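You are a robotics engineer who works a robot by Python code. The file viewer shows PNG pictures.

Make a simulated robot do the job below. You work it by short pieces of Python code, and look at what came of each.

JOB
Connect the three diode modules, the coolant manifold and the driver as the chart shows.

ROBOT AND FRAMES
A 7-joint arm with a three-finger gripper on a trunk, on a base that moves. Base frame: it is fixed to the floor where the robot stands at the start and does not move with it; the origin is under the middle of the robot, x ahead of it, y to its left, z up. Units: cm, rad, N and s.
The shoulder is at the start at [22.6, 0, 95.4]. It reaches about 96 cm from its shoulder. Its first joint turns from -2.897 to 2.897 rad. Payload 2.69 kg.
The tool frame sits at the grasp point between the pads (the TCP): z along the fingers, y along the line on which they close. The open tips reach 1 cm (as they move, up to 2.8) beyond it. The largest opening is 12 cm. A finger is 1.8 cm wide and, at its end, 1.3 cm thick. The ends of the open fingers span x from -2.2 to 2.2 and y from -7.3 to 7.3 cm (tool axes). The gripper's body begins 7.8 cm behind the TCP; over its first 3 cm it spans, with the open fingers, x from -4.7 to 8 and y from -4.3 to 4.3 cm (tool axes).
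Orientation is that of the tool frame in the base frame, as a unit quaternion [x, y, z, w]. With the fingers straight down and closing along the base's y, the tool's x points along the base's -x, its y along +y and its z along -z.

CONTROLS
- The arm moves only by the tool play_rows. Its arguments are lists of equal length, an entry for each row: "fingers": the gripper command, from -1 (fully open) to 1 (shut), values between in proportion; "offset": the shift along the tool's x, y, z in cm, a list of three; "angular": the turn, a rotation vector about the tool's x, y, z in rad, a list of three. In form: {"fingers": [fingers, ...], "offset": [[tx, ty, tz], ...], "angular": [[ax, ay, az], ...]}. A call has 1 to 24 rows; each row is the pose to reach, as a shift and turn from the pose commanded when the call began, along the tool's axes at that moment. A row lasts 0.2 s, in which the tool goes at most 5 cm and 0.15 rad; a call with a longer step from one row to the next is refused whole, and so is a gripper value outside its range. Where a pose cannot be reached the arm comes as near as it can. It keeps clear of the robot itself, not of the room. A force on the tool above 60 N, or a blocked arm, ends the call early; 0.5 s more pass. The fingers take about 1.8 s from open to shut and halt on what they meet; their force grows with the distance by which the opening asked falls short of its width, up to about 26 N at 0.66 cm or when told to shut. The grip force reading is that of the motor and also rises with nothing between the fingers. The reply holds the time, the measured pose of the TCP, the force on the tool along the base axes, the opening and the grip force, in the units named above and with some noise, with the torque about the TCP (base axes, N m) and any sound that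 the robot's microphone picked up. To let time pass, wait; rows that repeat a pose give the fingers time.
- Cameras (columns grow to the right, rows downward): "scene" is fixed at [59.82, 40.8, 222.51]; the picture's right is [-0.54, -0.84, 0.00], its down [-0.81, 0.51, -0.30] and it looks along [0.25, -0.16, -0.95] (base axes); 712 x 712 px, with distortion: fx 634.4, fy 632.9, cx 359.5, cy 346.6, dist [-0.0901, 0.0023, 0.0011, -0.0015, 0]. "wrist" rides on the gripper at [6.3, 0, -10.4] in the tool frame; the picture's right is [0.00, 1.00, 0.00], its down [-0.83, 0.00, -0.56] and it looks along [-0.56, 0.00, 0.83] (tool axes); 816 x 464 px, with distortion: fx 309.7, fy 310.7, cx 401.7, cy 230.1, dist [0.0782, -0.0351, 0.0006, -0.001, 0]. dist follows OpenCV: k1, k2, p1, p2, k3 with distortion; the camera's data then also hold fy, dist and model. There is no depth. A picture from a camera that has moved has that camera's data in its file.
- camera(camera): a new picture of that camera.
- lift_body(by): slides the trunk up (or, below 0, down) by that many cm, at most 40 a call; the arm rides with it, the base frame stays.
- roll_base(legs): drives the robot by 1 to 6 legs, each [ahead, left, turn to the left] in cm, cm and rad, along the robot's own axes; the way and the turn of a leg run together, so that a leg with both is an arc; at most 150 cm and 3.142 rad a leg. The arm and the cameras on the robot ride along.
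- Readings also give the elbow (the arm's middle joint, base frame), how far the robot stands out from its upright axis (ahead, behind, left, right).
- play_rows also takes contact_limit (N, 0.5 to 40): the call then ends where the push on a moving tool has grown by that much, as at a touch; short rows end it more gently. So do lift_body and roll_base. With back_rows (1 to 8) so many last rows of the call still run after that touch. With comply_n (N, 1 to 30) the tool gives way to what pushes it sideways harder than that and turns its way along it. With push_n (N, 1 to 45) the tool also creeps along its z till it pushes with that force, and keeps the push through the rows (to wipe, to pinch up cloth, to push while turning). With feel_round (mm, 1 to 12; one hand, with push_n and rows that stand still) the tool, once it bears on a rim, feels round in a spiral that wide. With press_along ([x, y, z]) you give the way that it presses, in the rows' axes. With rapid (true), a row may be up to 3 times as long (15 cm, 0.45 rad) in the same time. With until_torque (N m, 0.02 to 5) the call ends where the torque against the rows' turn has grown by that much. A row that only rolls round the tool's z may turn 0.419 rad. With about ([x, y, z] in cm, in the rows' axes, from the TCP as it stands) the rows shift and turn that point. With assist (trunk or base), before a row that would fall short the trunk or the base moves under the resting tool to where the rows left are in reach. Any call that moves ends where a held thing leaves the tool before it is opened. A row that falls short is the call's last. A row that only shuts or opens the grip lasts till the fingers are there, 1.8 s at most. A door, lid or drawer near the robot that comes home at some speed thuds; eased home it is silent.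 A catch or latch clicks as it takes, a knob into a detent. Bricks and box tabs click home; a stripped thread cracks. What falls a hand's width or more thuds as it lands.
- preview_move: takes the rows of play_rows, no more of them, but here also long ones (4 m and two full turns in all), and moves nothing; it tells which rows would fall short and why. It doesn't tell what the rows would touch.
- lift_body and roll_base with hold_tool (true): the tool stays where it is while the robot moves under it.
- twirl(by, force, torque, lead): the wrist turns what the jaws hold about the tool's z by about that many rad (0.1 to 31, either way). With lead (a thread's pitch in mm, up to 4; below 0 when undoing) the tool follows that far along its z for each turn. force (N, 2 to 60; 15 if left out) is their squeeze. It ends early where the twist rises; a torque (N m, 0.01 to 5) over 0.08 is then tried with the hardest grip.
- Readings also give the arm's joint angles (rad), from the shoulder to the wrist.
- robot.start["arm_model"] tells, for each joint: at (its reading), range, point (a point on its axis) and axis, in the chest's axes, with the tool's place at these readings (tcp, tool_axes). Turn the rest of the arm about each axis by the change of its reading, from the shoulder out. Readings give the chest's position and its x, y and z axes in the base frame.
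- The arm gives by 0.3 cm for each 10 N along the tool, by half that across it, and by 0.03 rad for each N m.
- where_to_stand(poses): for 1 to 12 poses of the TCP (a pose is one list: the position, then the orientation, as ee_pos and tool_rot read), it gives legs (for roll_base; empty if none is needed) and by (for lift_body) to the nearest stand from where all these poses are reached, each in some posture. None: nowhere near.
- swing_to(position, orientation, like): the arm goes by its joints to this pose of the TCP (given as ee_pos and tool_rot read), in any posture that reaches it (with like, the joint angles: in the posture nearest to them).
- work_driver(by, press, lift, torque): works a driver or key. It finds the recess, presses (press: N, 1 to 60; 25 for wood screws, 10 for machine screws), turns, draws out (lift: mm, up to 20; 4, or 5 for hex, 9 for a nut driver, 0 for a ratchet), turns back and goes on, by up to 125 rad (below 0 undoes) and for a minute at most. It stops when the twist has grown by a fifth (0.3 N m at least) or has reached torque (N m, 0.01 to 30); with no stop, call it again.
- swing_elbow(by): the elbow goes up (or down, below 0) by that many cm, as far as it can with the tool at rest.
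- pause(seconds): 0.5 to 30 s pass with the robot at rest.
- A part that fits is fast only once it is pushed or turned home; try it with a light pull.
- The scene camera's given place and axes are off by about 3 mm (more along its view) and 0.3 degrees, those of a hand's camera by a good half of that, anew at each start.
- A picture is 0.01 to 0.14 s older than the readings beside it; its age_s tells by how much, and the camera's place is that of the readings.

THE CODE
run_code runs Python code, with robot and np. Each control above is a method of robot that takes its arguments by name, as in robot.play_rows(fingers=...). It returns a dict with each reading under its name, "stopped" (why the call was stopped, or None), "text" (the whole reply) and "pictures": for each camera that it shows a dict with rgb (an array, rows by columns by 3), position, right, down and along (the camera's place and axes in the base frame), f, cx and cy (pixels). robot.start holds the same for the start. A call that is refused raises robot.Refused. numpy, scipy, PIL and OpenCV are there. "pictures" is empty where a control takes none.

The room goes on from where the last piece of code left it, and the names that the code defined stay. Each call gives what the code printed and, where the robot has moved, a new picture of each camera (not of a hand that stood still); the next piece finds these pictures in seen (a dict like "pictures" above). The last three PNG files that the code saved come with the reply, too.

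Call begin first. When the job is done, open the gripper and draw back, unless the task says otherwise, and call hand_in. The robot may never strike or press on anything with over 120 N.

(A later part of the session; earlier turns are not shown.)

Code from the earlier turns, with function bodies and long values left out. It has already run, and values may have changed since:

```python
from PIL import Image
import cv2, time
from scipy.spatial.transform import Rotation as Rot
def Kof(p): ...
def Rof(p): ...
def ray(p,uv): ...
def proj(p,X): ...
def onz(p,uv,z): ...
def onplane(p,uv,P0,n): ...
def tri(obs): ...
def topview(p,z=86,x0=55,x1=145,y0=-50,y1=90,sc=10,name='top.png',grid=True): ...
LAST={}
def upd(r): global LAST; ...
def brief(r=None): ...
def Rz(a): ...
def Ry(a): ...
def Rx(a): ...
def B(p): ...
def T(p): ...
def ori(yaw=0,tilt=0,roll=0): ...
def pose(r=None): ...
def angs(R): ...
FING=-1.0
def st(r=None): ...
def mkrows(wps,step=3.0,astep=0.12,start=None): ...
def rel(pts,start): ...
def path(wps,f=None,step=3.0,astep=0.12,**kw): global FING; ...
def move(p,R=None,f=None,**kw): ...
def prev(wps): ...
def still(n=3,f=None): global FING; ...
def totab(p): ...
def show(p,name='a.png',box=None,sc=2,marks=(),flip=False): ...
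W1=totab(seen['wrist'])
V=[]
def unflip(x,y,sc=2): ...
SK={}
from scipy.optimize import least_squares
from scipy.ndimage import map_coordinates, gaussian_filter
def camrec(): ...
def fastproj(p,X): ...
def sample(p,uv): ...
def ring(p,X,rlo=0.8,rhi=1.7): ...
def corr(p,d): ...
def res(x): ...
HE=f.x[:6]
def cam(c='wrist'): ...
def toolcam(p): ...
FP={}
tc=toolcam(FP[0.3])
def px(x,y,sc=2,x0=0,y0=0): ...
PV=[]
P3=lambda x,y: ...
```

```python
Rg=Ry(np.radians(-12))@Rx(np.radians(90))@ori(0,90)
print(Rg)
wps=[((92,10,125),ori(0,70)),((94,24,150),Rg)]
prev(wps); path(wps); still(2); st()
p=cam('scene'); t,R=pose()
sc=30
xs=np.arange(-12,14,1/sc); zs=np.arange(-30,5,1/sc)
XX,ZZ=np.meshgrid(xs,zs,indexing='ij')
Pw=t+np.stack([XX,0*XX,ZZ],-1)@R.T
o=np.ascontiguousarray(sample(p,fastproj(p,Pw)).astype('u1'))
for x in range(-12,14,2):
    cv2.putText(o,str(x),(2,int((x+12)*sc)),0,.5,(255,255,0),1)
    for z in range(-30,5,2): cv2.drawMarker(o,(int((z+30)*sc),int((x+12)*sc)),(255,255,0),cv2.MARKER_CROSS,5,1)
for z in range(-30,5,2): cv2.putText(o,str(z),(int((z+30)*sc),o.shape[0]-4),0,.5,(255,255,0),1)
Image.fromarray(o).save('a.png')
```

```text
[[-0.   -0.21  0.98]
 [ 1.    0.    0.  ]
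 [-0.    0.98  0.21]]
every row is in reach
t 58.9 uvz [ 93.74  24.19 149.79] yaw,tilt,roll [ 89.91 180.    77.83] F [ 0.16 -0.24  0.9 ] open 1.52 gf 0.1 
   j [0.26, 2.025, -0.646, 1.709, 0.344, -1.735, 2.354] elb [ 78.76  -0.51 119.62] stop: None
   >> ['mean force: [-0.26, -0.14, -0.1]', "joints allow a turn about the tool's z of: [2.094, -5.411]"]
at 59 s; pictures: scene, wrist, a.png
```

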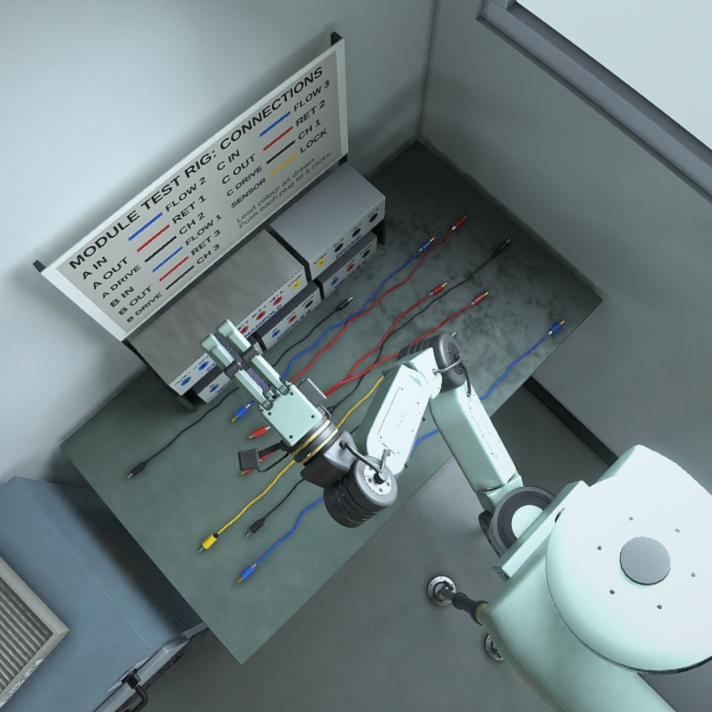

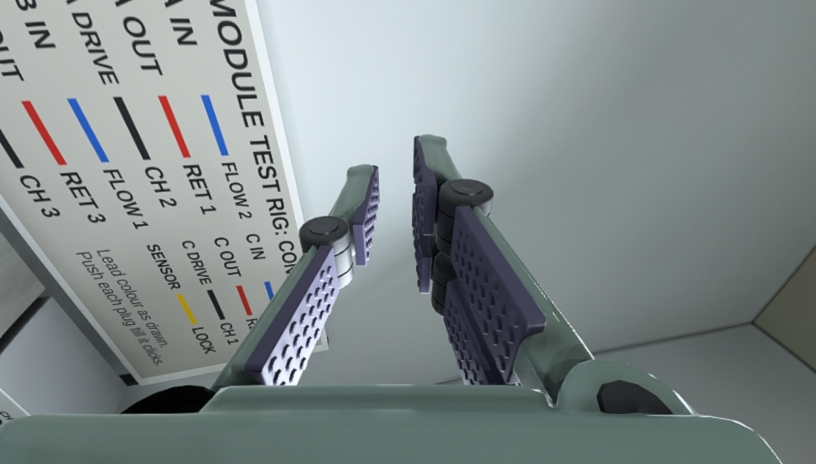

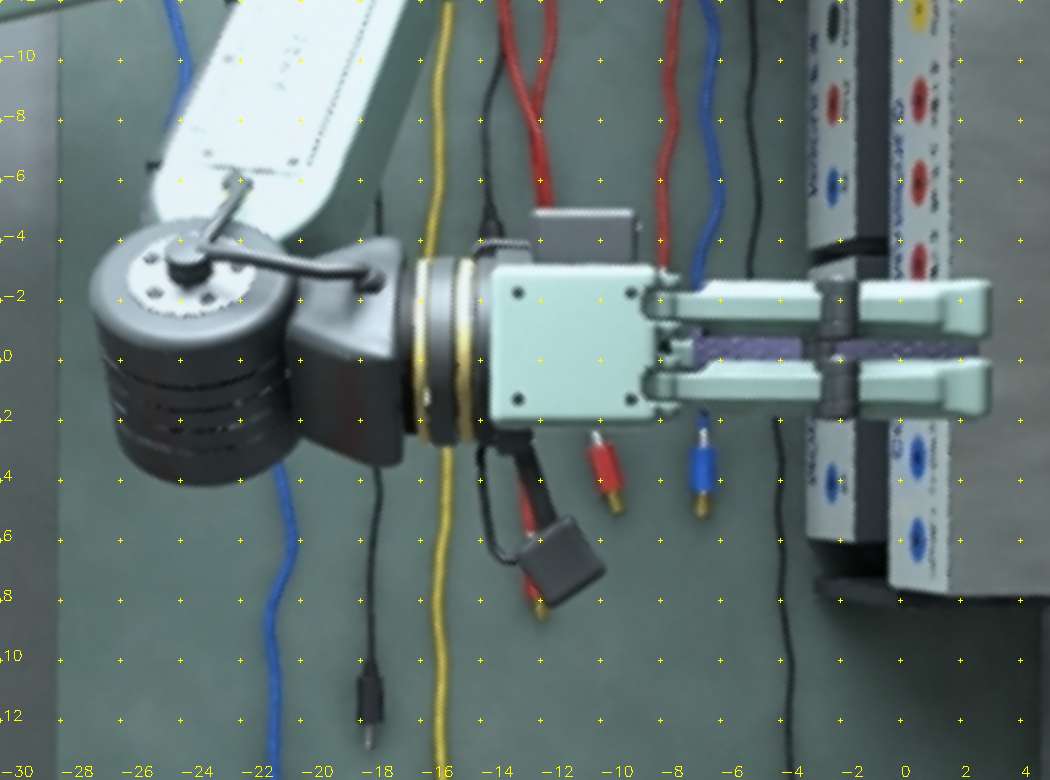

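```python
path([((92,10,125),ori(0,70)),((90,10,108),ori(0,20))],f=0); st()
from scipy.spatial import ConvexHull
DIM={'b':dict(w=1.5,L=2.8,r=0.375,l=1.4),'r':dict(w=1.5,L=2.8,r=0.375,l=1.4),'k':dict(w=1.4,L=2.8,r=0.25,l=1.4),'y':dict(w=1.6,L=2.8,r=0.2,l=1.4)}
def parts(d):
    a=np.pi/8+np.arange(8)*np.pi/4; Rr=d['w']/2/np.cos(np.pi/8)
    circ=lambda x,r,a:np.stack([x+0*a,r*np.cos(a),r*np.sin(a)],1)
    body=np.vstack([circ(0,Rr-0.05,a),circ(-0.05,Rr,a),circ(-d['L']+0.05,Rr,a),circ(-d['L'],Rr-0.05,a)])
    b=np.arange(24)*np.pi/12; r=d['r']; c=min(0.15,r*0.5)
    pin=np.vstack([circ(0,r,b),circ(d['l']-c,r,b),circ(d['l']-0.3*c,r-0.3*c,b),circ(d['l'],r-c,b)])
    boot=np.vstack([circ(-d['L'],0.52,b),circ(-d['L']-2.5,0.42,b)])
    return [body,pin,boot]
# plug pose: x=[u,v,z of body front-face centre, yaw,pitch(up),roll] deg
def PR(x): return Rz(np.radians(x[3]))@Ry(-np.radians(x[4]))@Rx(np.radians(x[5]))
def silh(p,x,d,ds=1.5):
    ps=parts(d); R=PR(x); hs=[]
    for q in ps:
        uv=fastproj(p,x[:3]+q@R.T); h=ConvexHull(uv).vertices; hs.append((h,uv[h]))
    out=[]
    for k in (0,1):
        h,uv=hs[k]
        for i in range(len(h)):
            j=(i+1)%len(h); e=uv[j]-uv[i]; Ln=np.linalg.norm(e)
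            if Ln<0.4: continue
            n=np.array([e[1],-e[0]])/Ln; m=max(1,int(Ln/ds))
            for t in (np.arange(m)+.5)/m:
                q=uv[i]+e*t
                if any(cv2.pointPolygonTest(hs[o][1].astype('f4'),(float(q[0]),float(q[1])),True)>-1.5 for o in range(3) if o!=k): continue
                out.append((k,h[i],h[j],t,n[0],n[1]))
    return np.array(out)
def silpts(S,x,d):
    ps=parts(d); allp=np.vstack(ps[:2]); off=(S[:,0]*len(ps[0])).astype(int)
    q=allp[off+S[:,1].astype(int)]*(1-S[:,3:4])+allp[off+S[:,2].astype(int)]*S[:,3:4]
    return x[:3]+q@PR(x).T
def edges(p,uv,n,rng):
    ss=np.arange(-rng-1,rng+1.01,0.25); g=sample(p,uv[:,None]+n[:,None]*ss[None,:,None])
    g=np.linalg.norm(np.gradient(gaussian_filter(g,(0,1.5,0)),axis=1),axis=-1)
    gw=g*np.exp(-0.5*(ss/(rng*0.9))**2); i=np.clip(np.argmax(gw,1),3,len(ss)-4); idx=i[:,None]+np.arange(-3,4); w=np.take_along_axis(g,idx,1)**3
    return (w*ss[idx]).sum(1)/(w.sum(1)+1e-9),g[np.arange(len(i)),i]
def fitplug(ps,x,typ,sd=(9,9,0.03,90,0.5,1),dimfree=False,rngs=(6,4,3,2,1.5,1.5),xprior=None):
    x=np.array(x,float); xp=x.copy() if xprior is None else np.array(xprior,float); d=dict(DIM[typ]); dk=['w','L','r','l']
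    for rng in rngs:
        data=[]
        for p in ps:
            S=silh(p,x,d); uv=fastproj(p,silpts(S,x,d)); o,g=edges(p,uv,S[:,4:6],rng)
            data.append((p,S,uv+S[:,4:6]*o[:,None],np.clip(g/4,0.1,1)))
        def rs(y):
            dd=dict(zip(dk,y[6:])) if dimfree else d
            r=np.concatenate([w*((fastproj(p,silpts(S,y[:6],dd))-t)*S[:,4:6]).sum(1) for p,S,t,w in data])
            sc=max(0.4,rng/4); r=np.sign(r)*sc*np.sqrt(np.log1p((r/sc)**2))
            return np.concatenate([r/1.0,(y[:6]-xp)/np.array(sd)])
        y0=np.concatenate([x,[d[k] for k in dk]]) if dimfree else x
        f=least_squares(rs,y0,x_scale=[.1,.1,.1,2,2,5]+[.1]*(len(y0)-6)); x=f.x[:6]
        if dimfree: d=dict(zip(dk,f.x[6:]))
    q=float(np.mean(np.abs(f.fun[:-6])<0.35))
    return (x,q,d) if dimfree else (x,q)
def overlay(p,x,typ,name='a.png',sc=6,half=60,marks=(),ret=False):
    d=DIM[typ]; S=silh(p,x,d,3); uv=fastproj(p,silpts(S,x,d)); c=fastproj(p,x[:3]+PR(x)@[-0.8,0,0])
    x0=int(np.clip(c[0]-half,0,816-2*half));y0=int(np.clip(c[1]-half,0,464-2*half))
    o=np.array(Image.fromarray(p['rgb'][y0:y0+2*half,x0:x0+2*half]).resize((2*half*sc,2*half*sc),Image.BICUBIC))
    cv=lambda m:(int(round((m[0]+.5-x0)*sc-.5)),int(round((m[1]+.5-y0)*sc-.5)))
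    for m in uv: cv2.circle(o,cv(m),1,(0,255,0),-1)
    for m in marks: cv2.drawMarker(o,cv(m),(255,0,255),cv2.MARKER_CROSS,11,1)
    if ret: return o
    Image.fromarray(o).save(name)
xb,q,d=fitplug([PV[0],PV[1],FP[0.3]],[78.55,-10.35,86,-90,0,0],'b',sd=(9,9,9,90,9,5),dimfree=True); print(xb,q,d)
xk,q,d=fitplug([PV[2],FP[0.3]],[84.9,-18.0,85.95,-90,0,0],'k',sd=(9,9,9,90,9,5),dimfree=True); print(xk,q,d)
xy,q,d=fitplug([PV[0],W1c:=corr(W1,HE)],[88.7,-8.64,86.05,-90,0,0],'y',sd=(9,9,.1,90,1,5),dimfree=True); print(xy,q,d)
Image.fromarray(np.hstack([overlay(PV[1],xb,'b',sc=4,ret=True),overlay(PV[2],xk,'k',sc=4,ret=True),overlay(PV[0],xy,'y',sc=4,ret=True)])).save('a.png')
```

```text
t 63.8 uvz [ 90.06   9.89 108.06] yaw,tilt,roll [ 0.16 19.89 -0.17] F [-0.27  0.67  0.5 ] open 6.04 gf 0.0 
   j [0.972, 1.906, -0.939, 2.002, 1.838, -1.827, 1.154] elb [ 69.39 -20.52 114.87] stop: None
   >> ["joints allow a turn about the tool's z of: [1.92, -4.189]"]
[ 78.6  -10.29  85.86 -87.73  -3.34   2.6 ] 0.5548780487804879 {'w': np.float64(1.3647279420250382), 'L': np.float64(2.6807317751225854), 'r': np.float64(0.11499751875160437), 'l': np.float64(1.5048607131801999)}
[ 84.99 -18.    85.64 -90.11   4.78  -2.84] 0.8545454545454545 {'w': np.float64(1.3877600053890404), 'L': np.float64(2.8044974921361816), 'r': np.float64(0.13906549361479437), 'l': np.float64(1.3622570320733975)}
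[ 88.76  -8.58  85.84 -87.81  -2.21  -0.58] 0.7014492753623188 {'w': np.float64(1.4379426497731613), 'L': np.float64(2.7075885276601044), 'r': np.float64(-1.542242076848155e-05), 'l': np.float64(30.137974629765267)}
at 64 s; pictures: scene, wrist, a.png
```

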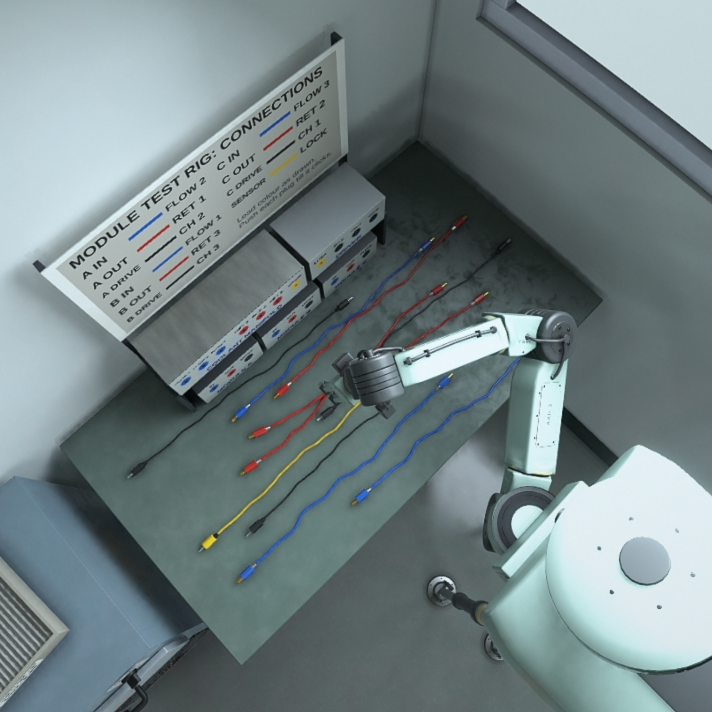

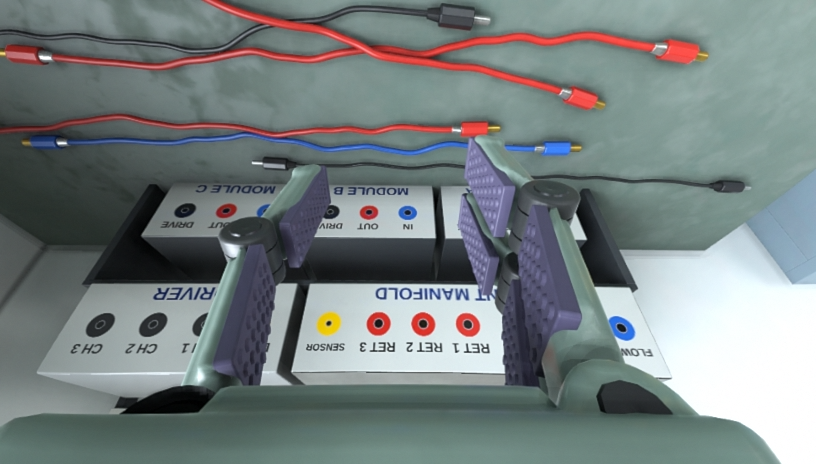

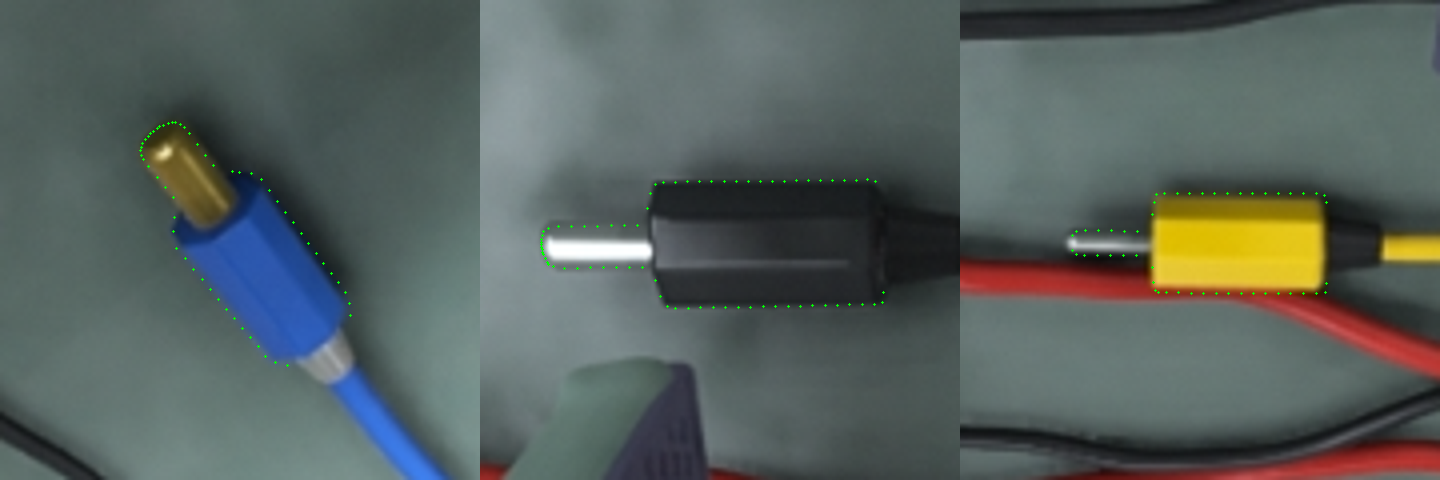

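```python
def chk():
    r=robot.camera(camera='wrist'); p=totab(r['pictures']['wrist']); t,R=pose()
    print('cam in tool',R.T@(p['position']-t),np.degrees(Rot.from_matrix((R.T@Rof(p)).T@np.array([[0,-0.83,-0.5577],[1,0,0],[0,-0.5577,0.83]])).as_rotvec())); return corr(p,HE)
still(2); chk()
move((98,12,100),ori(45,15)); still(2); chk()
move((101.9,16,93),ori(92,15)); still(2); H=chk(); st()
for k,p in enumerate([V[0]]): pass
x0=np.array([101.8,19.0,85.7,92,0,0]); x,q=fitplug([H],x0,'r',rngs=(10,8,6,4,3,2,1.5)); print(x,q); overlay(H,x,'r')
```

```text
cam in tool [  6.38  -0.02 -10.44] [-0.14 -0.22  0.27]
cam in tool [  6.36  -0.06 -10.41] [-0.1  -0.15  0.06]
cam in tool [  6.28   0.05 -10.39] [-0.05  0.02  0.21]
t 69.0 uvz [102.11  15.96  92.95] yaw,tilt,roll [92.06 14.73  0.05] F [-0.18  0.14  0.1 ] open 6.04 gf 0.0 
   j [0.663, 1.559, -1.192, 1.564, 1.724, -1.747, -0.658] elb [ 78.6  -14.01 102.65] stop: None
   >> ['mean force: [0.17, 0.16, 0.19]', "joints allow a turn about the tool's z of: [3.84, -2.269]"]
[102.04  18.6   85.7   96.4   -0.01  -0.36] 0.6057692307692307
at 69 s; pictures: scene, wrist, a.png
```

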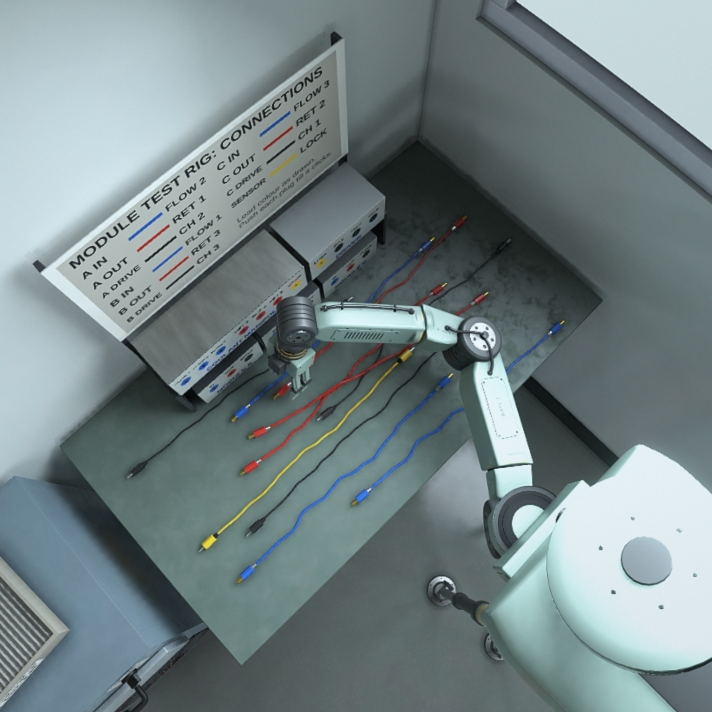

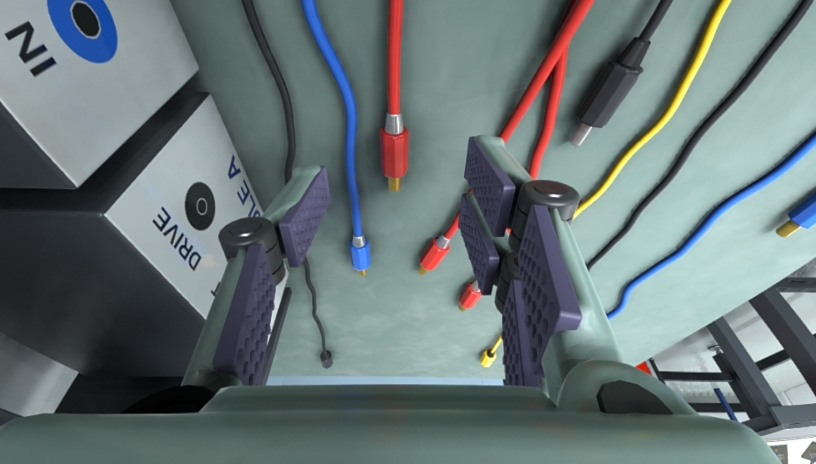

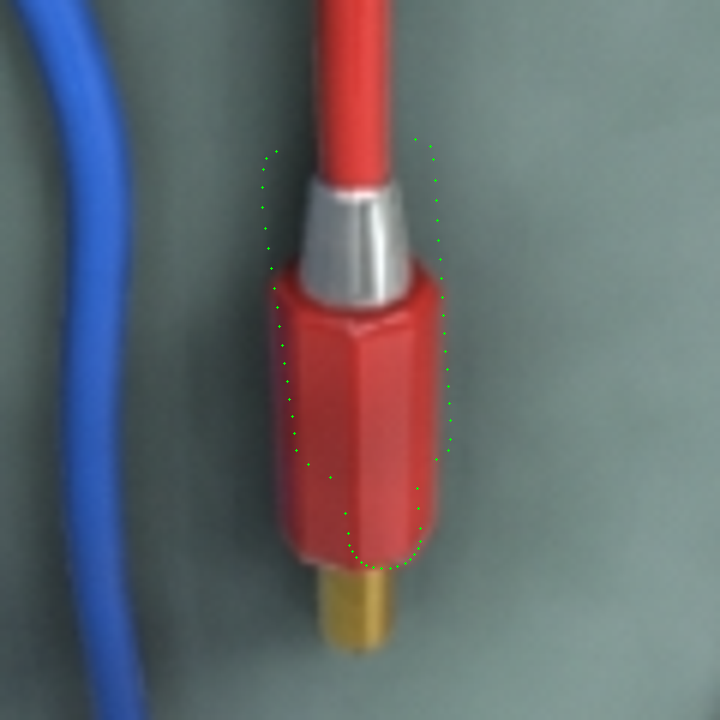

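```python
CR0=np.array([[0,-0.8300,-0.5577],[1,0,0],[0,-0.5577,0.8300]]); u_,_,vt_=np.linalg.svd(CR0); CR0=u_@vt_
CT=np.array([6.3,0,-10.4])+CR0@HE[:3]; CR=CR0@Rot.from_rotvec(HE[3:]).as_matrix()
def toolfromcam(p):
    R=Rof(p)@CR.T; return p['position']-R@CT,R
def plugness(p,typ):
    im=p['rgb'].astype('f4'); R,G,Bb=im[...,0],im[...,1],im[...,2]
    if typ=='r': m=(R-G)/(R+G+30)*3; return np.clip(m,-0.3,1.3)
    if typ=='b': m=(Bb-(R+G)/2)/(Bb+(R+G)/2+30)*3; return np.clip(m,-0.3,1.3)
    if typ=='y': m=((R+G)/2-Bb)/(Bb+(R+G)/2+30)*2; return np.clip(m,-0.3,1.3)
    return -np.log(G+10)*1.2
def smp(m,uv): return map_coordinates(m,[uv[...,1],uv[...,0]],order=1,mode='nearest')
def parts(d):
    circ=lambda x,r,a:np.stack([x+0*a,r*np.cos(a),r*np.sin(a)],1)
    b=np.arange(24)*np.pi/12; Rr=d['w']/2*1.027; r=d['r']; c=min(0.15,r*0.5)
    body=np.vstack([circ(0,Rr-0.05,b),circ(-0.05,Rr,b),circ(-d['L']+0.05,Rr,b),circ(-d['L'],Rr-0.05,b)])
    pin=np.vstack([circ(0,r,b),circ(d['l']-c,r,b),circ(d['l']-0.3*c,r-0.3*c,b),circ(d['l'],r-c,b)])
    boot=np.vstack([circ(-d['L'],0.5,b),circ(-d['L']-2.5,0.38,b)])
    return [body,pin,boot]
def coarse(p,x,typ,rad=2.0,yr=20):
    m=gaussian_filter(plugness(p,typ),0.7); x=np.array(x,float); d=DIM[typ]; best=(-9,None)
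    g=np.arange(-rad,rad+.01,0.12); dd=np.stack(np.meshgrid(g,g),-1).reshape(-1,2); dd=np.c_[dd,np.zeros(len(dd))]
    for dy in np.arange(-yr,yr+1,4):
        y=x.copy(); y[3]+=dy; y[:3]+=(PR(y)-PR(x))@[1.4,0,0]
        S=silh(p,y,d,3); S=S[S[:,0]==0]; X=silpts(S,y,d); uv=fastproj(p,X[None]+dd[:,None]); n=S[:,4:6]
        sc=np.minimum(smp(m,uv-2.5*n)-smp(m,uv+2.5*n),0.6).mean(1); i=np.argmax(sc)
        if sc[i]>best[0]: y[:3]+=dd[i]; best=(sc[i],y)
    return best[1],best[0]
def edges2(m,uv,n,rng):
    ss=np.arange(-rng-1,rng+1.01,0.25); g=smp(m,uv[:,None]+n[:,None]*ss[None,:,None])
    g=np.maximum(-np.gradient(gaussian_filter(g,(0,1.5)),axis=1),0)*4
    gw=g*np.exp(-0.5*(ss/(rng*1.0))**2); i=np.clip(np.argmax(gw,1),4,len(ss)-5); idx=i[:,None]+np.arange(-4,5); w=np.take_along_axis(g,idx,1)**2
    return (w*ss[idx]).sum(1)/(w.sum(1)+1e-9),g[np.arange(len(i)),i]
def fitplug(ps,x,typ,sd=(9,9,0.02,90,0.3),rngs=(3,2.5,2,1.5),xprior=None,dsd=0.03):
    x=np.array(x,float); xp=x.copy() if xprior is None else np.array(xprior,float); d0=DIM[typ]; d=dict(d0); ms=[plugness(p,typ) for p in ps]
    for rng in rngs:
        data=[]
        for p,m in zip(ps,ms):
            S=silh(p,x,d,1.0); S=S[S[:,0]==0]; uv=fastproj(p,silpts(S,x,d)); o,g=edges2(m,uv,S[:,4:6],rng)
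            data.append((p,S,uv+S[:,4:6]*o[:,None],np.clip(g/0.15,0.02,1)))
        def rs(y):
            dd=dict(d0,w=y[5],L=y[6]); xx=np.r_[y[:5],0]
            r=np.concatenate([w*((fastproj(p,silpts(S,xx,dd))-t)*S[:,4:6]).sum(1) for p,S,t,w in data])
            sc=0.5; r=np.sign(r)*sc*np.sqrt(np.log1p((r/sc)**2))
            return np.concatenate([r/1.0,(y[:5]-xp[:5])/np.array(sd),[(y[5]-d0['w'])/dsd,(y[6]-d0['L'])/dsd]])
        f=least_squares(rs,np.r_[x[:5],d['w'],d['L']],x_scale=[.1,.1,.1,2,2,.1,.1]); x=np.r_[f.x[:5],0]; d=dict(d0,w=f.x[5],L=f.x[6])
    x[:3]+=PR(x)@[(d0['L']-d['L'])/2,0,0]
    return x,np.array([np.mean(np.abs(f.fun[:-7])<0.35),d['w'],d['L']])
ZP=85.75
x,c=coarse(H,[102,19.0,ZP,92,0,0],'r'); print(x,c)
x,q=fitplug([H],x,'r',dsd=1); print(x,q); overlay(H,x,'r'); XP=x
print(fitplug([PV[0],PV[1],FP[0.3]],xb,'b',sd=(9,9,9,90,9),dsd=1))
print(fitplug([PV[2],FP[0.3]],xk,'k',sd=(9,9,9,90,9),dsd=1))
print(fitplug([PV[0]],np.r_[xy[:2],85.8,-90,0,0],'y',dsd=1))
```

```text
[102.16  19.64  85.75  92.     0.     0.  ] 0.6
[102.19  19.66  85.75  91.39  -0.     0.  ] [0.99 1.52 2.66]
(array([ 78.52, -10.35,  85.9 , -89.37,  -1.9 ,   0.  ]), array([0.62, 1.49, 2.72]))
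(array([ 84.97, -18.  ,  85.63, -90.35,   3.31,   0.  ]), array([0.95, 1.45, 2.76]))
(array([ 88.83,  -8.65,  85.8 , -89.83,   0.  ,   0.  ]), array([0.89, 1.62, 2.88]))
at 69 s; pictures: a.png
```

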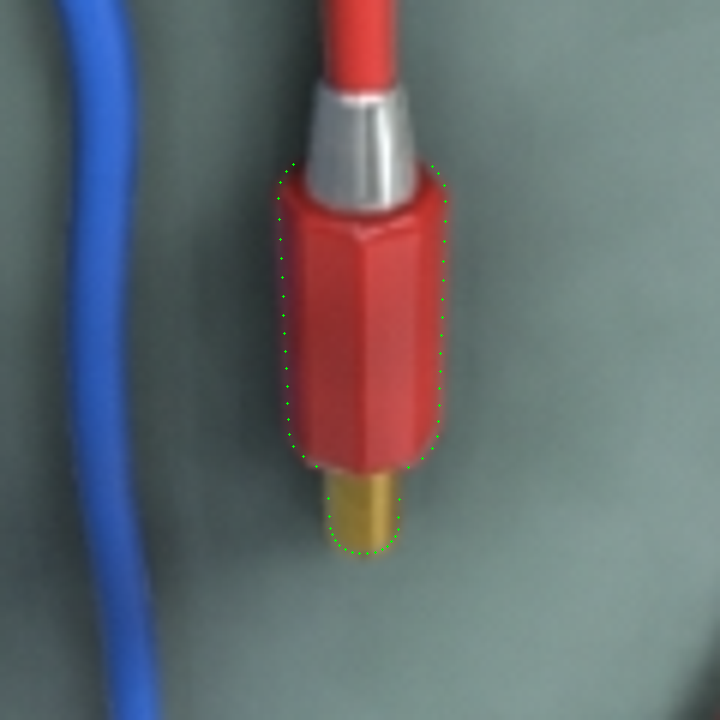

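```python
for k in 'br': DIM[k]['L']=2.75
def curpose():
    p=cam(); t,R=toolfromcam(p); return t,R,p
def rmove(d,n=None,step=1.0,Rnew=None,f=None,Rcur=None,hold=0,**kw):
    global FING
    if f is not None: FING=f
    R=pose()[1] if Rcur is None else Rcur
    d=np.array(d,float); rv=np.zeros(3) if Rnew is None else Rot.from_matrix(R.T@Rnew).as_rotvec()
    n=n or int(max(1,np.ceil(np.linalg.norm(d)/step),np.ceil(np.linalg.norm(rv)/0.1)))
    fr=[(i+1)/n for i in range(n)]+[1]*hold
    return upd(robot.play_rows(fingers=[FING]*len(fr),offset=[(R.T@d*a).tolist() for a in fr],angular=[(rv*a).tolist() for a in fr],**kw))
def goto(t,R,**kw):
    tc_,Rc,p=curpose(); return rmove(np.array(t)-tc_,Rnew=R,Rcur=Rc,**kw)
def mf(r=None):
    r=r or LAST; return T(r['mean force']) if 'mean force' in r else None
TH=14
def gpose(x,th=TH,fwd=None,z=None):
    a=np.radians(th); fwd=2.1*np.cos(a)+2.8*np.sin(a)+0.08 if fwd is None else fwd
    t=x[:3]-Rz(np.radians(x[3]))@[fwd,0,0]; t[2]=z; return t,ori(x[3],th)
t,R=gpose(XP,z=90.5); goto(t,R,f=0.45,hold=3)
t_,R_,H=curpose(); x,q=fitplug([H],XP,'r'); print(t_,angs(R_),x,q); XP=x
t,R=gpose(XP,z=88.8); goto(t,R,step=0.4,contact_limit=3); still(3); st(); print(curpose()[0])
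rmove([0,0,-0.9],n=24,contact_limit=2); st(); still(3); st(); t_,R_,H=curpose(); print(t_)
x,q=fitplug([H],XP,'r'); print(x,q); overlay(H,x,'r')
```

```text
[102.25  16.85  90.63] [91.57 14.15  0.05] [102.23  19.62  85.75  91.22  -0.03   0.  ] [0.87 1.52 2.74]
t 72.4 uvz [102.17  16.78  88.86] yaw,tilt,roll [90.75 14.39  0.1 ] F [ 0.06 -0.73 -0.2 ] open 3.31 gf 0.0 
   j [0.658, 1.497, -1.241, 1.593, 1.656, -1.705, -0.632] elb [ 78.72 -14.16 100.09] stop: None
   >> ['mean force: [0.25, 0.04, 0.18]', "joints allow a turn about the tool's z of: [3.665, -2.269]"]
[102.36  16.68  88.77]
t 75.2 uvz [102.17  16.75  88.6 ] yaw,tilt,roll [90.73 14.37 -0.06] F [ 0.1  -0.02  1.1 ] open 3.31 gf 0.2 
   j [0.66, 1.492, -1.243, 1.597, 1.651, -1.702, -0.632] elb [ 78.94 -13.84  99.9 ] stop: stopped in row 11: the force on the tool changed by as much as was asked; the commanded pose now lies on the row's line, as far along as the tool got
   >> ["joints allow a turn about the tool's z of: [3.665, -2.269]", "stopped in row 11: the force on the tool changed by as much as was asked; the commanded pose now lies on the row's line, as far along as the tool got"]
t 75.9 uvz [102.24  16.7   88.55] yaw,tilt,roll [90.75 14.39  0.1 ] F [0.63 0.59 0.3 ] open 3.31 gf 0.1 
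   j [0.66, 1.492, -1.243, 1.593, 1.651, -1.703, -0.635] elb [ 78.84 -14.03 100.1 ] stop: None
   >> ['mean force: [-0.09, 0.41, 0.3]', "joints allow a turn about the tool's z of: [3.665, -2.269]"]
[102.27  16.71  88.66]
[102.13  19.72  85.75  92.06  -0.08   0.  ] [0.81 1.55 2.73]
at 76 s; pictures: scene, wrist, a.png
```

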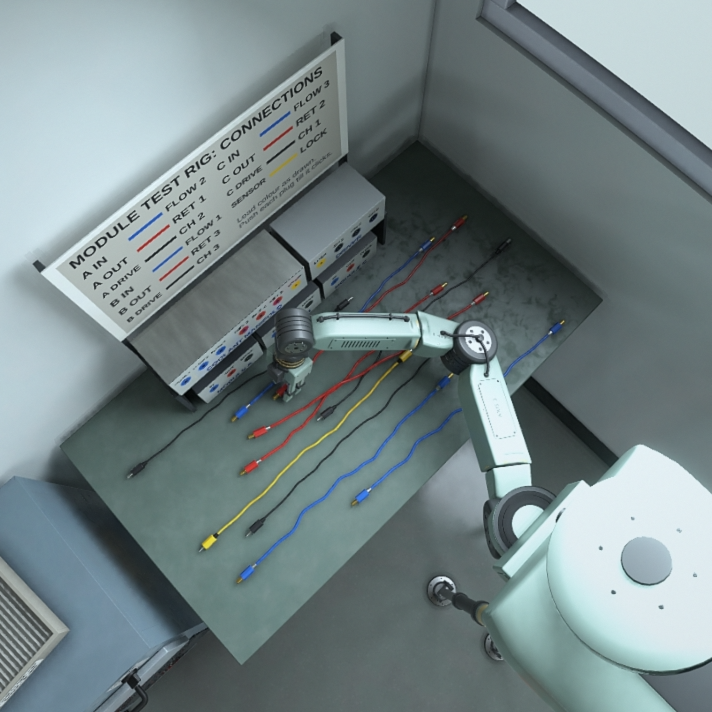

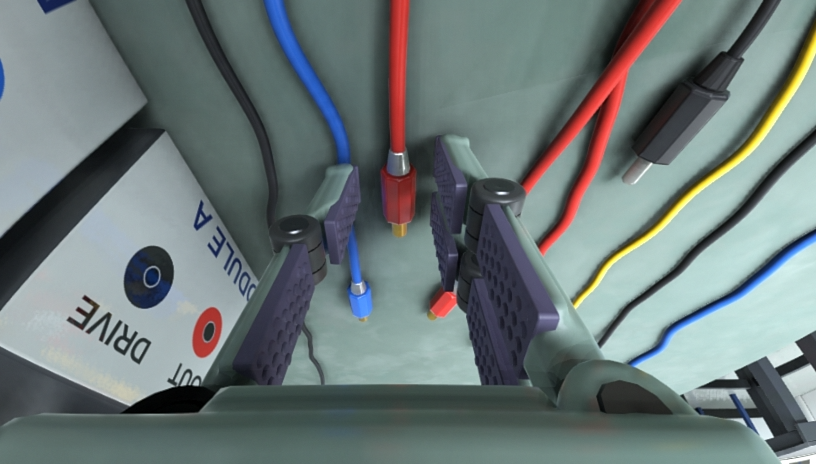

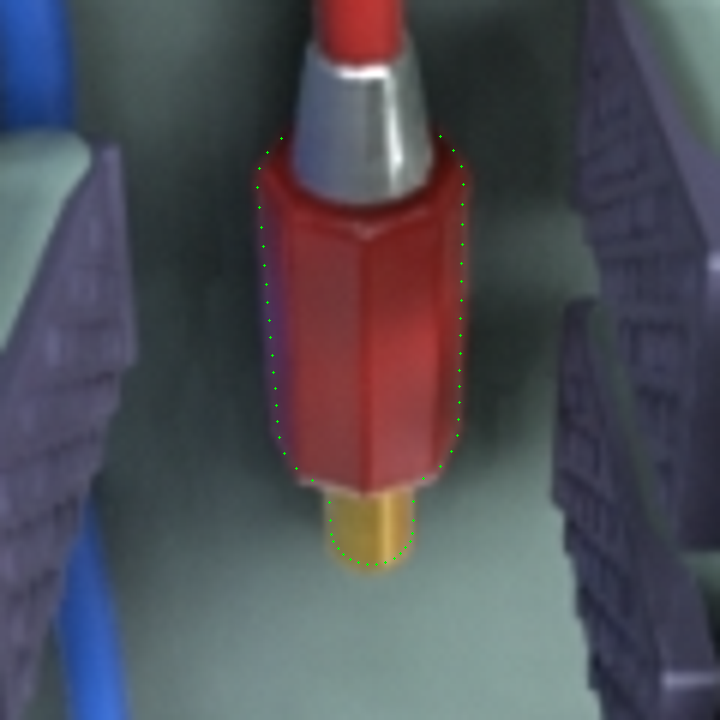

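```python
for i in range(7):
    rmove([0,0,-0.1],hold=4); t_,R_,H=curpose(); print(pose()[0],t_,mf(),LAST['wrist_torque'])
    if mf()[2]>2.5: break
x,q=fitplug([H],XP,'r'); print(x,q,'in tool',R_.T@(x[:3]-t_),'fwd',Rz(np.radians(x[3])).T@(x[:3]-t_))
```

```text
[102.22  16.72  88.52] [102.25  16.72  88.63] [-0.34  0.62  2.07] [0.05, -0.08, -0.01]
[102.21  16.71  88.51] [102.15  16.77  88.34] [-0.27  0.38  4.29] [0.01, -0.13, 0.01]
[102.04  19.52  85.75  91.58  -0.08   0.  ] [0.77 1.51 2.73] in tool [-2.03  0.06  3.18] fwd [ 2.75  0.03 -2.59]
at 78 s; pictures: scene, wrist
```

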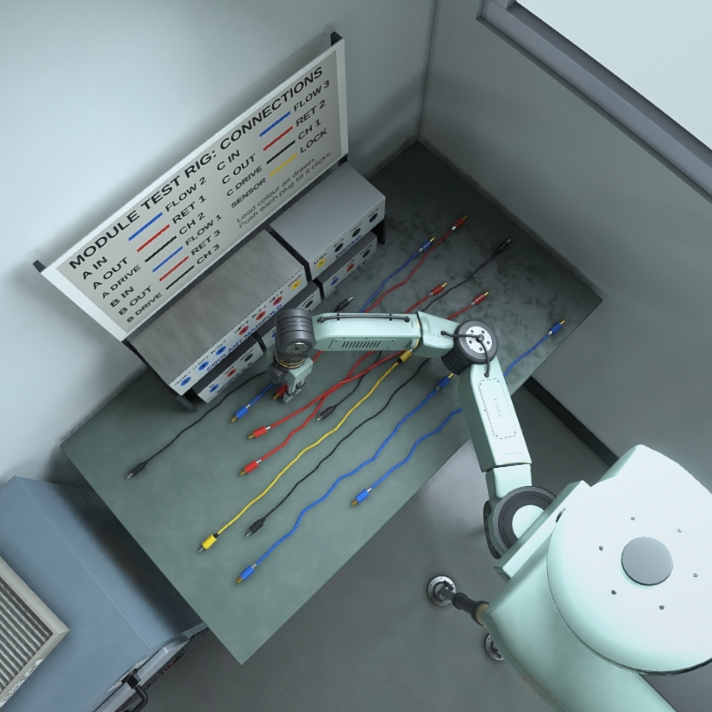

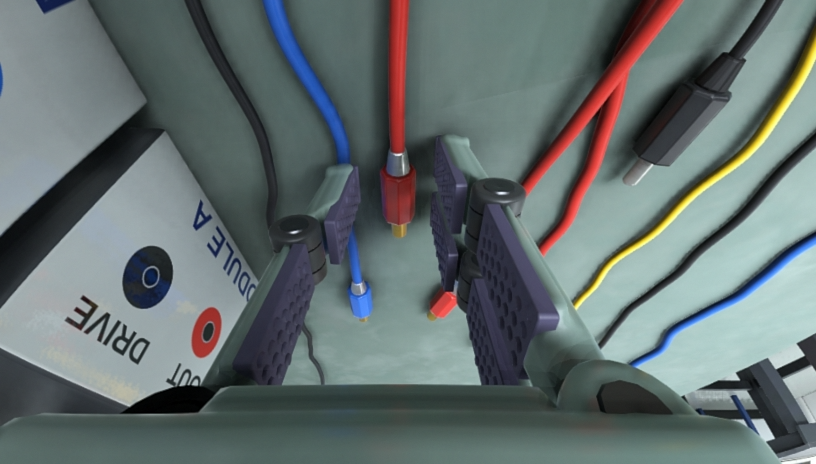

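```python
def withpose(p,t,R):
    q=dict(p); q['position']=t+R@CT; M=R@CR; q['right'],q['down'],q['along']=M[:,0],M[:,1],M[:,2]; return q
def curpose():
    p=cam(); t1,R1=toolfromcam(p); t2,R2=pose()
    t=(t1+t2)/2; R=R1@Rot.from_rotvec(Rot.from_matrix(R1.T@R2).as_rotvec()/2).as_matrix()
    return t,R,withpose(p,t,R)
rmove([0,0,0.5]); still(4,f=0.65); print(LAST['opening'])
rmove([0,0,-0.3],hold=3)
for i in range(8):
    rmove([0,0,-0.1],hold=4); t_,R_,H=curpose(); print(pose()[0],t_,mf(),T(LAST['wrist_torque']))
    if mf()[2]>2.5: break
x,q=fitplug([H],XP,'r'); print(x,q,'in tool',R_.T@(x[:3]-t_),'fwd',Rz(np.radians(x[3])).T@(x[:3]-t_))
overlay(H,x,'r')
```

```text
2.14
[102.28  16.68  88.39] [102.29  16.74  88.44] [ 0.08 -0.15  0.01] [ 0.02 -0.04  0.  ]
[102.21  16.82  88.38] [102.26  16.77  88.33] [-0.02  0.29  0.25] [0.02 0.03 0.01]
[102.2   16.77  88.26] [102.18  16.79  88.26] [ 0.78 -0.23  1.29] [-0.07 -0.01  0.01]
[102.2   16.77  88.26] [102.18  16.78  88.25] [ 0.56 -0.02  2.69] [-0.05  0.02  0.06]
[102.21  19.66  85.75  89.14  -0.04   0.  ] [0.58 1.5  2.74] in tool [-2.18 -0.08  3.13] fwd [ 2.88  0.02 -2.5 ]
at 85 s; pictures: scene, wrist, a.png
```

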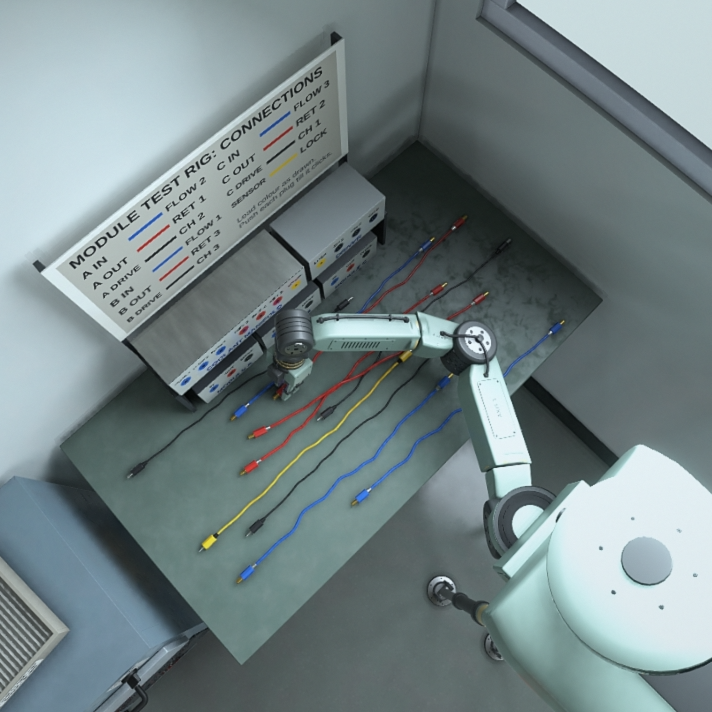

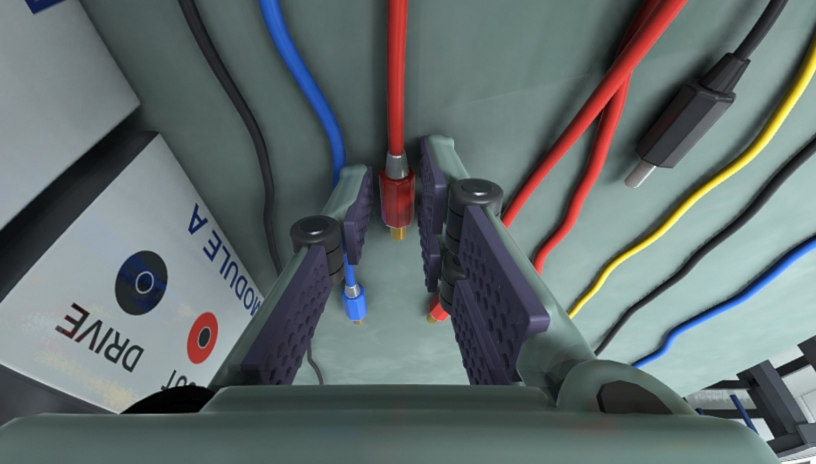

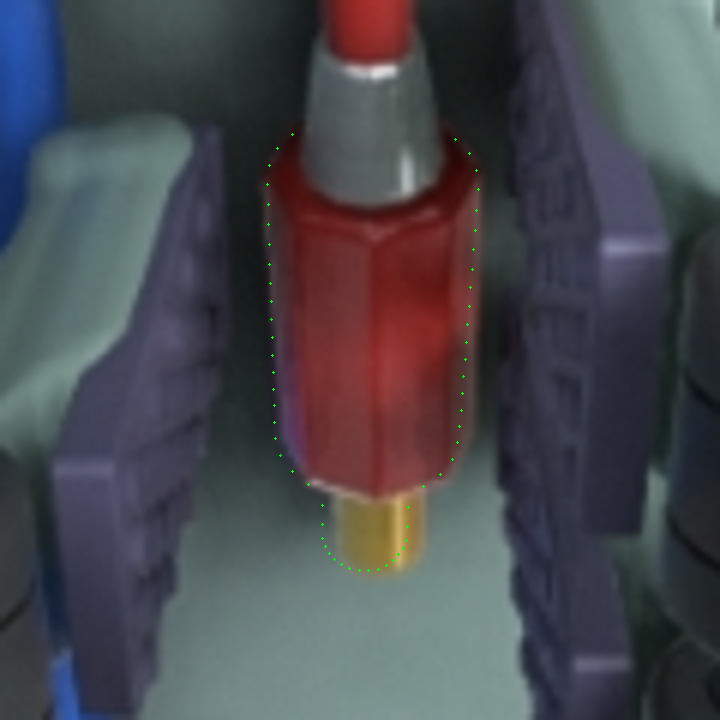

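```python
rmove([0,0,0.2],hold=3); print(mf(),pose()[0])
t0,R0,H0=curpose()
still(5,f=1.0); st(); t1,R1,H1=curpose()
rmove([0,0,4],step=0.5,hold=3); st(); t2,R2,H2=curpose()
def crop(p,box=(355,130,445,270),sc=5):
    x0,y0,x1,y1=box; return np.array(Image.fromarray(p['rgb'][y0:y1,x0:x1]).resize(((x1-x0)*sc,(y1-y0)*sc),Image.BICUBIC))
Image.fromarray(np.hstack([crop(H0),crop(H1),crop(H2)])).save('a.png')
```

```text
[0.14 0.15 0.62] [102.2   16.77  88.27]
t 87.8 uvz [102.19  16.81  88.13] yaw,tilt,roll [90.82 14.22  0.1 ] F [-0.14  0.33 -0.2 ] open 1.61 gf 25.3 
   j [0.656, 1.485, -1.243, 1.595, 1.644, -1.702, -0.634] elb [ 78.89 -13.92  99.66] stop: None
   >> ['mean force: [-0.19, -0.09, -0.09]', "joints allow a turn about the tool's z of: [3.665, -2.269]"]
t 90.1 uvz [102.26  16.74  92.23] yaw,tilt,roll [90.82 14.22  0.1 ] F [-0.75 -0.15 -0.7 ] open 1.61 gf 25.9 
   j [0.635, 1.534, -1.185, 1.56, 1.684, -1.758, -0.627] elb [ 78.88 -13.54 101.78] stop: None
   >> ['mean force: [-0.01, -0.15, 0.0]', "joints allow a turn about the tool's z of: [3.665, -2.269]"]
at 90 s; pictures: scene, wrist, a.png
```

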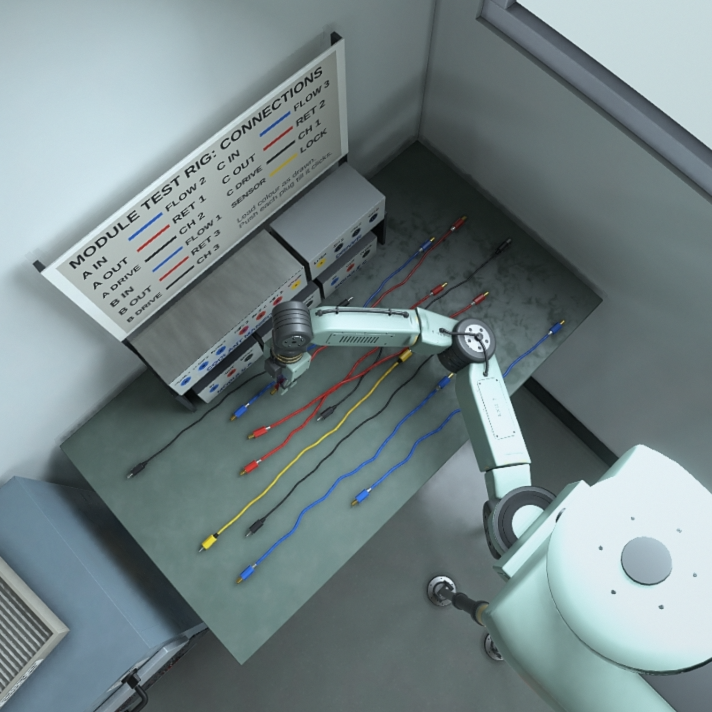

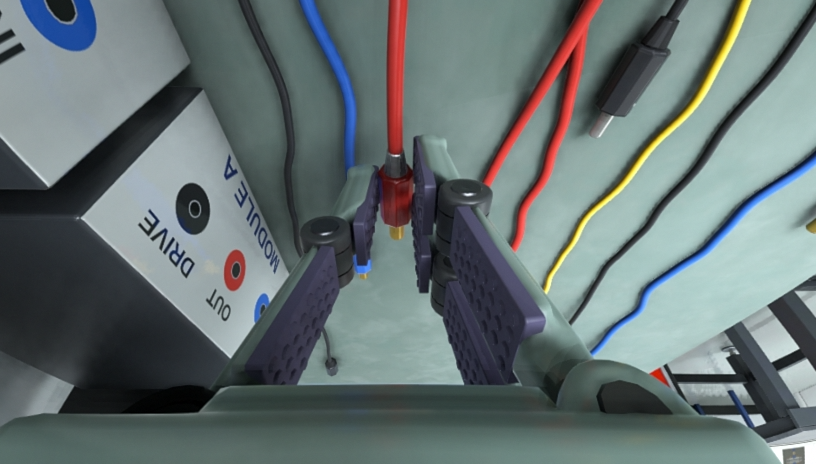

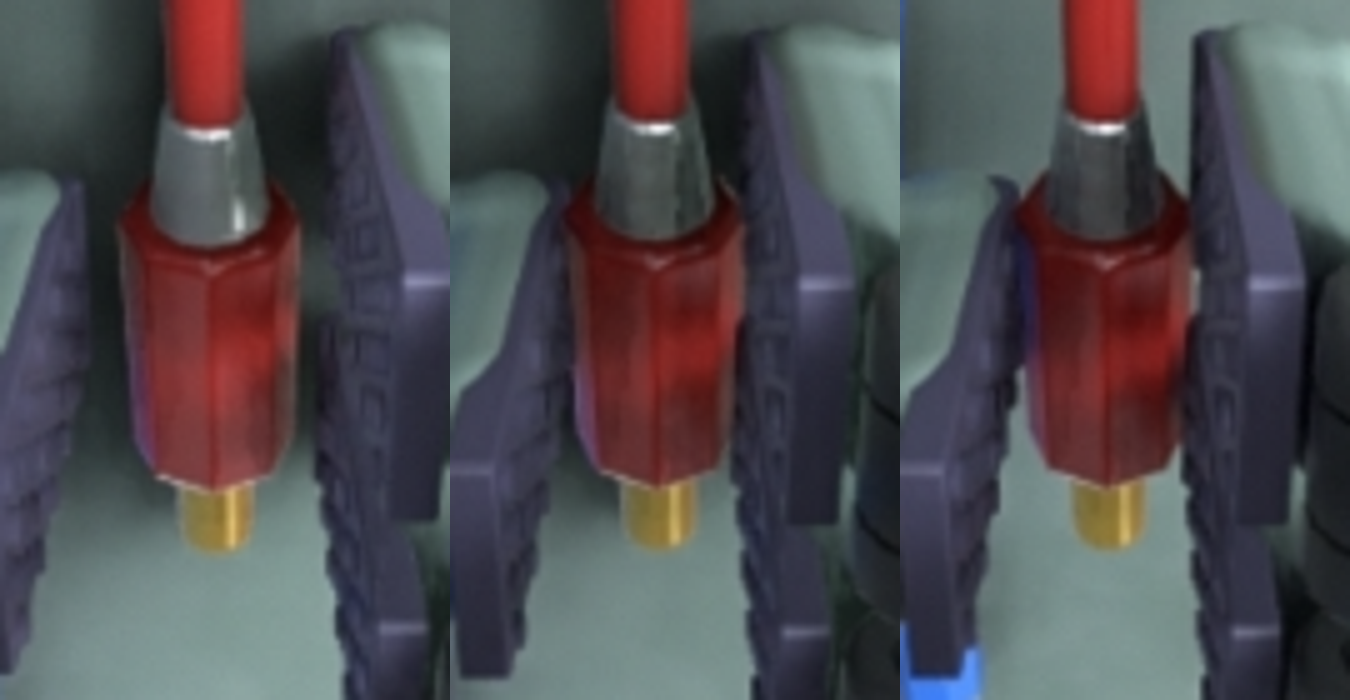

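```python
def fitc(p,X,**k): return ring(p,X,**k)
HOLD=dict(typ='r',th=14.2,xf=np.array([2.86,0,-2.43]))   # front-face centre in the level hand frame (fwd,left,up)
path([((100,14,95),ori(80,14)),((98,2,95),ori(40,14)),((100,-12.1,94),ori(0,14)),((105.6,-12.1,92.4),ori(0,14))],step=1.5,astep=0.08,contact_limit=8); still(3); st()
t,R,H=curpose(); print(t,angs(R))
for k in SK:
    q=ring(H,SK[k])
    if q: print(k,q[0]-SK[k],round(q[1],2),round(q[2],2))
Image.fromarray(np.hstack([crop(H2),crop(H)])).save('a.png')
```

```text
t 106.4 uvz [105.5  -12.13  92.62] yaw,tilt,roll [ 0.22 14.2  -0.07] F [0.3  0.96 0.  ] open 1.61 gf 25.3 
   j [1.096, 1.621, -1.279, 1.564, 1.506, -1.641, 0.464] elb [ 67.47 -24.89 104.98] stop: None
   >> ['mean force: [0.19, 0.42, 0.12]', "joints allow a turn about the tool's z of: [2.618, -3.316]"]
[105.53 -12.04  92.53] [ 0.34 14.17 -0.13]
B_OUT [ 0.   -0.02 -0.1 ] 1.2 1.0
B_DR [ 0.   -0.04 -0.1 ] 1.2 1.0
C_IN [ 0.    0.16 -0.02] 1.23 0.31
C_OUT [ 0.  -0.1 -0.1] 1.19 0.9
C_DR [ 0.    0.03 -0.06] 1.33 0.44
at 106 s; pictures: scene, wrist, a.png
```

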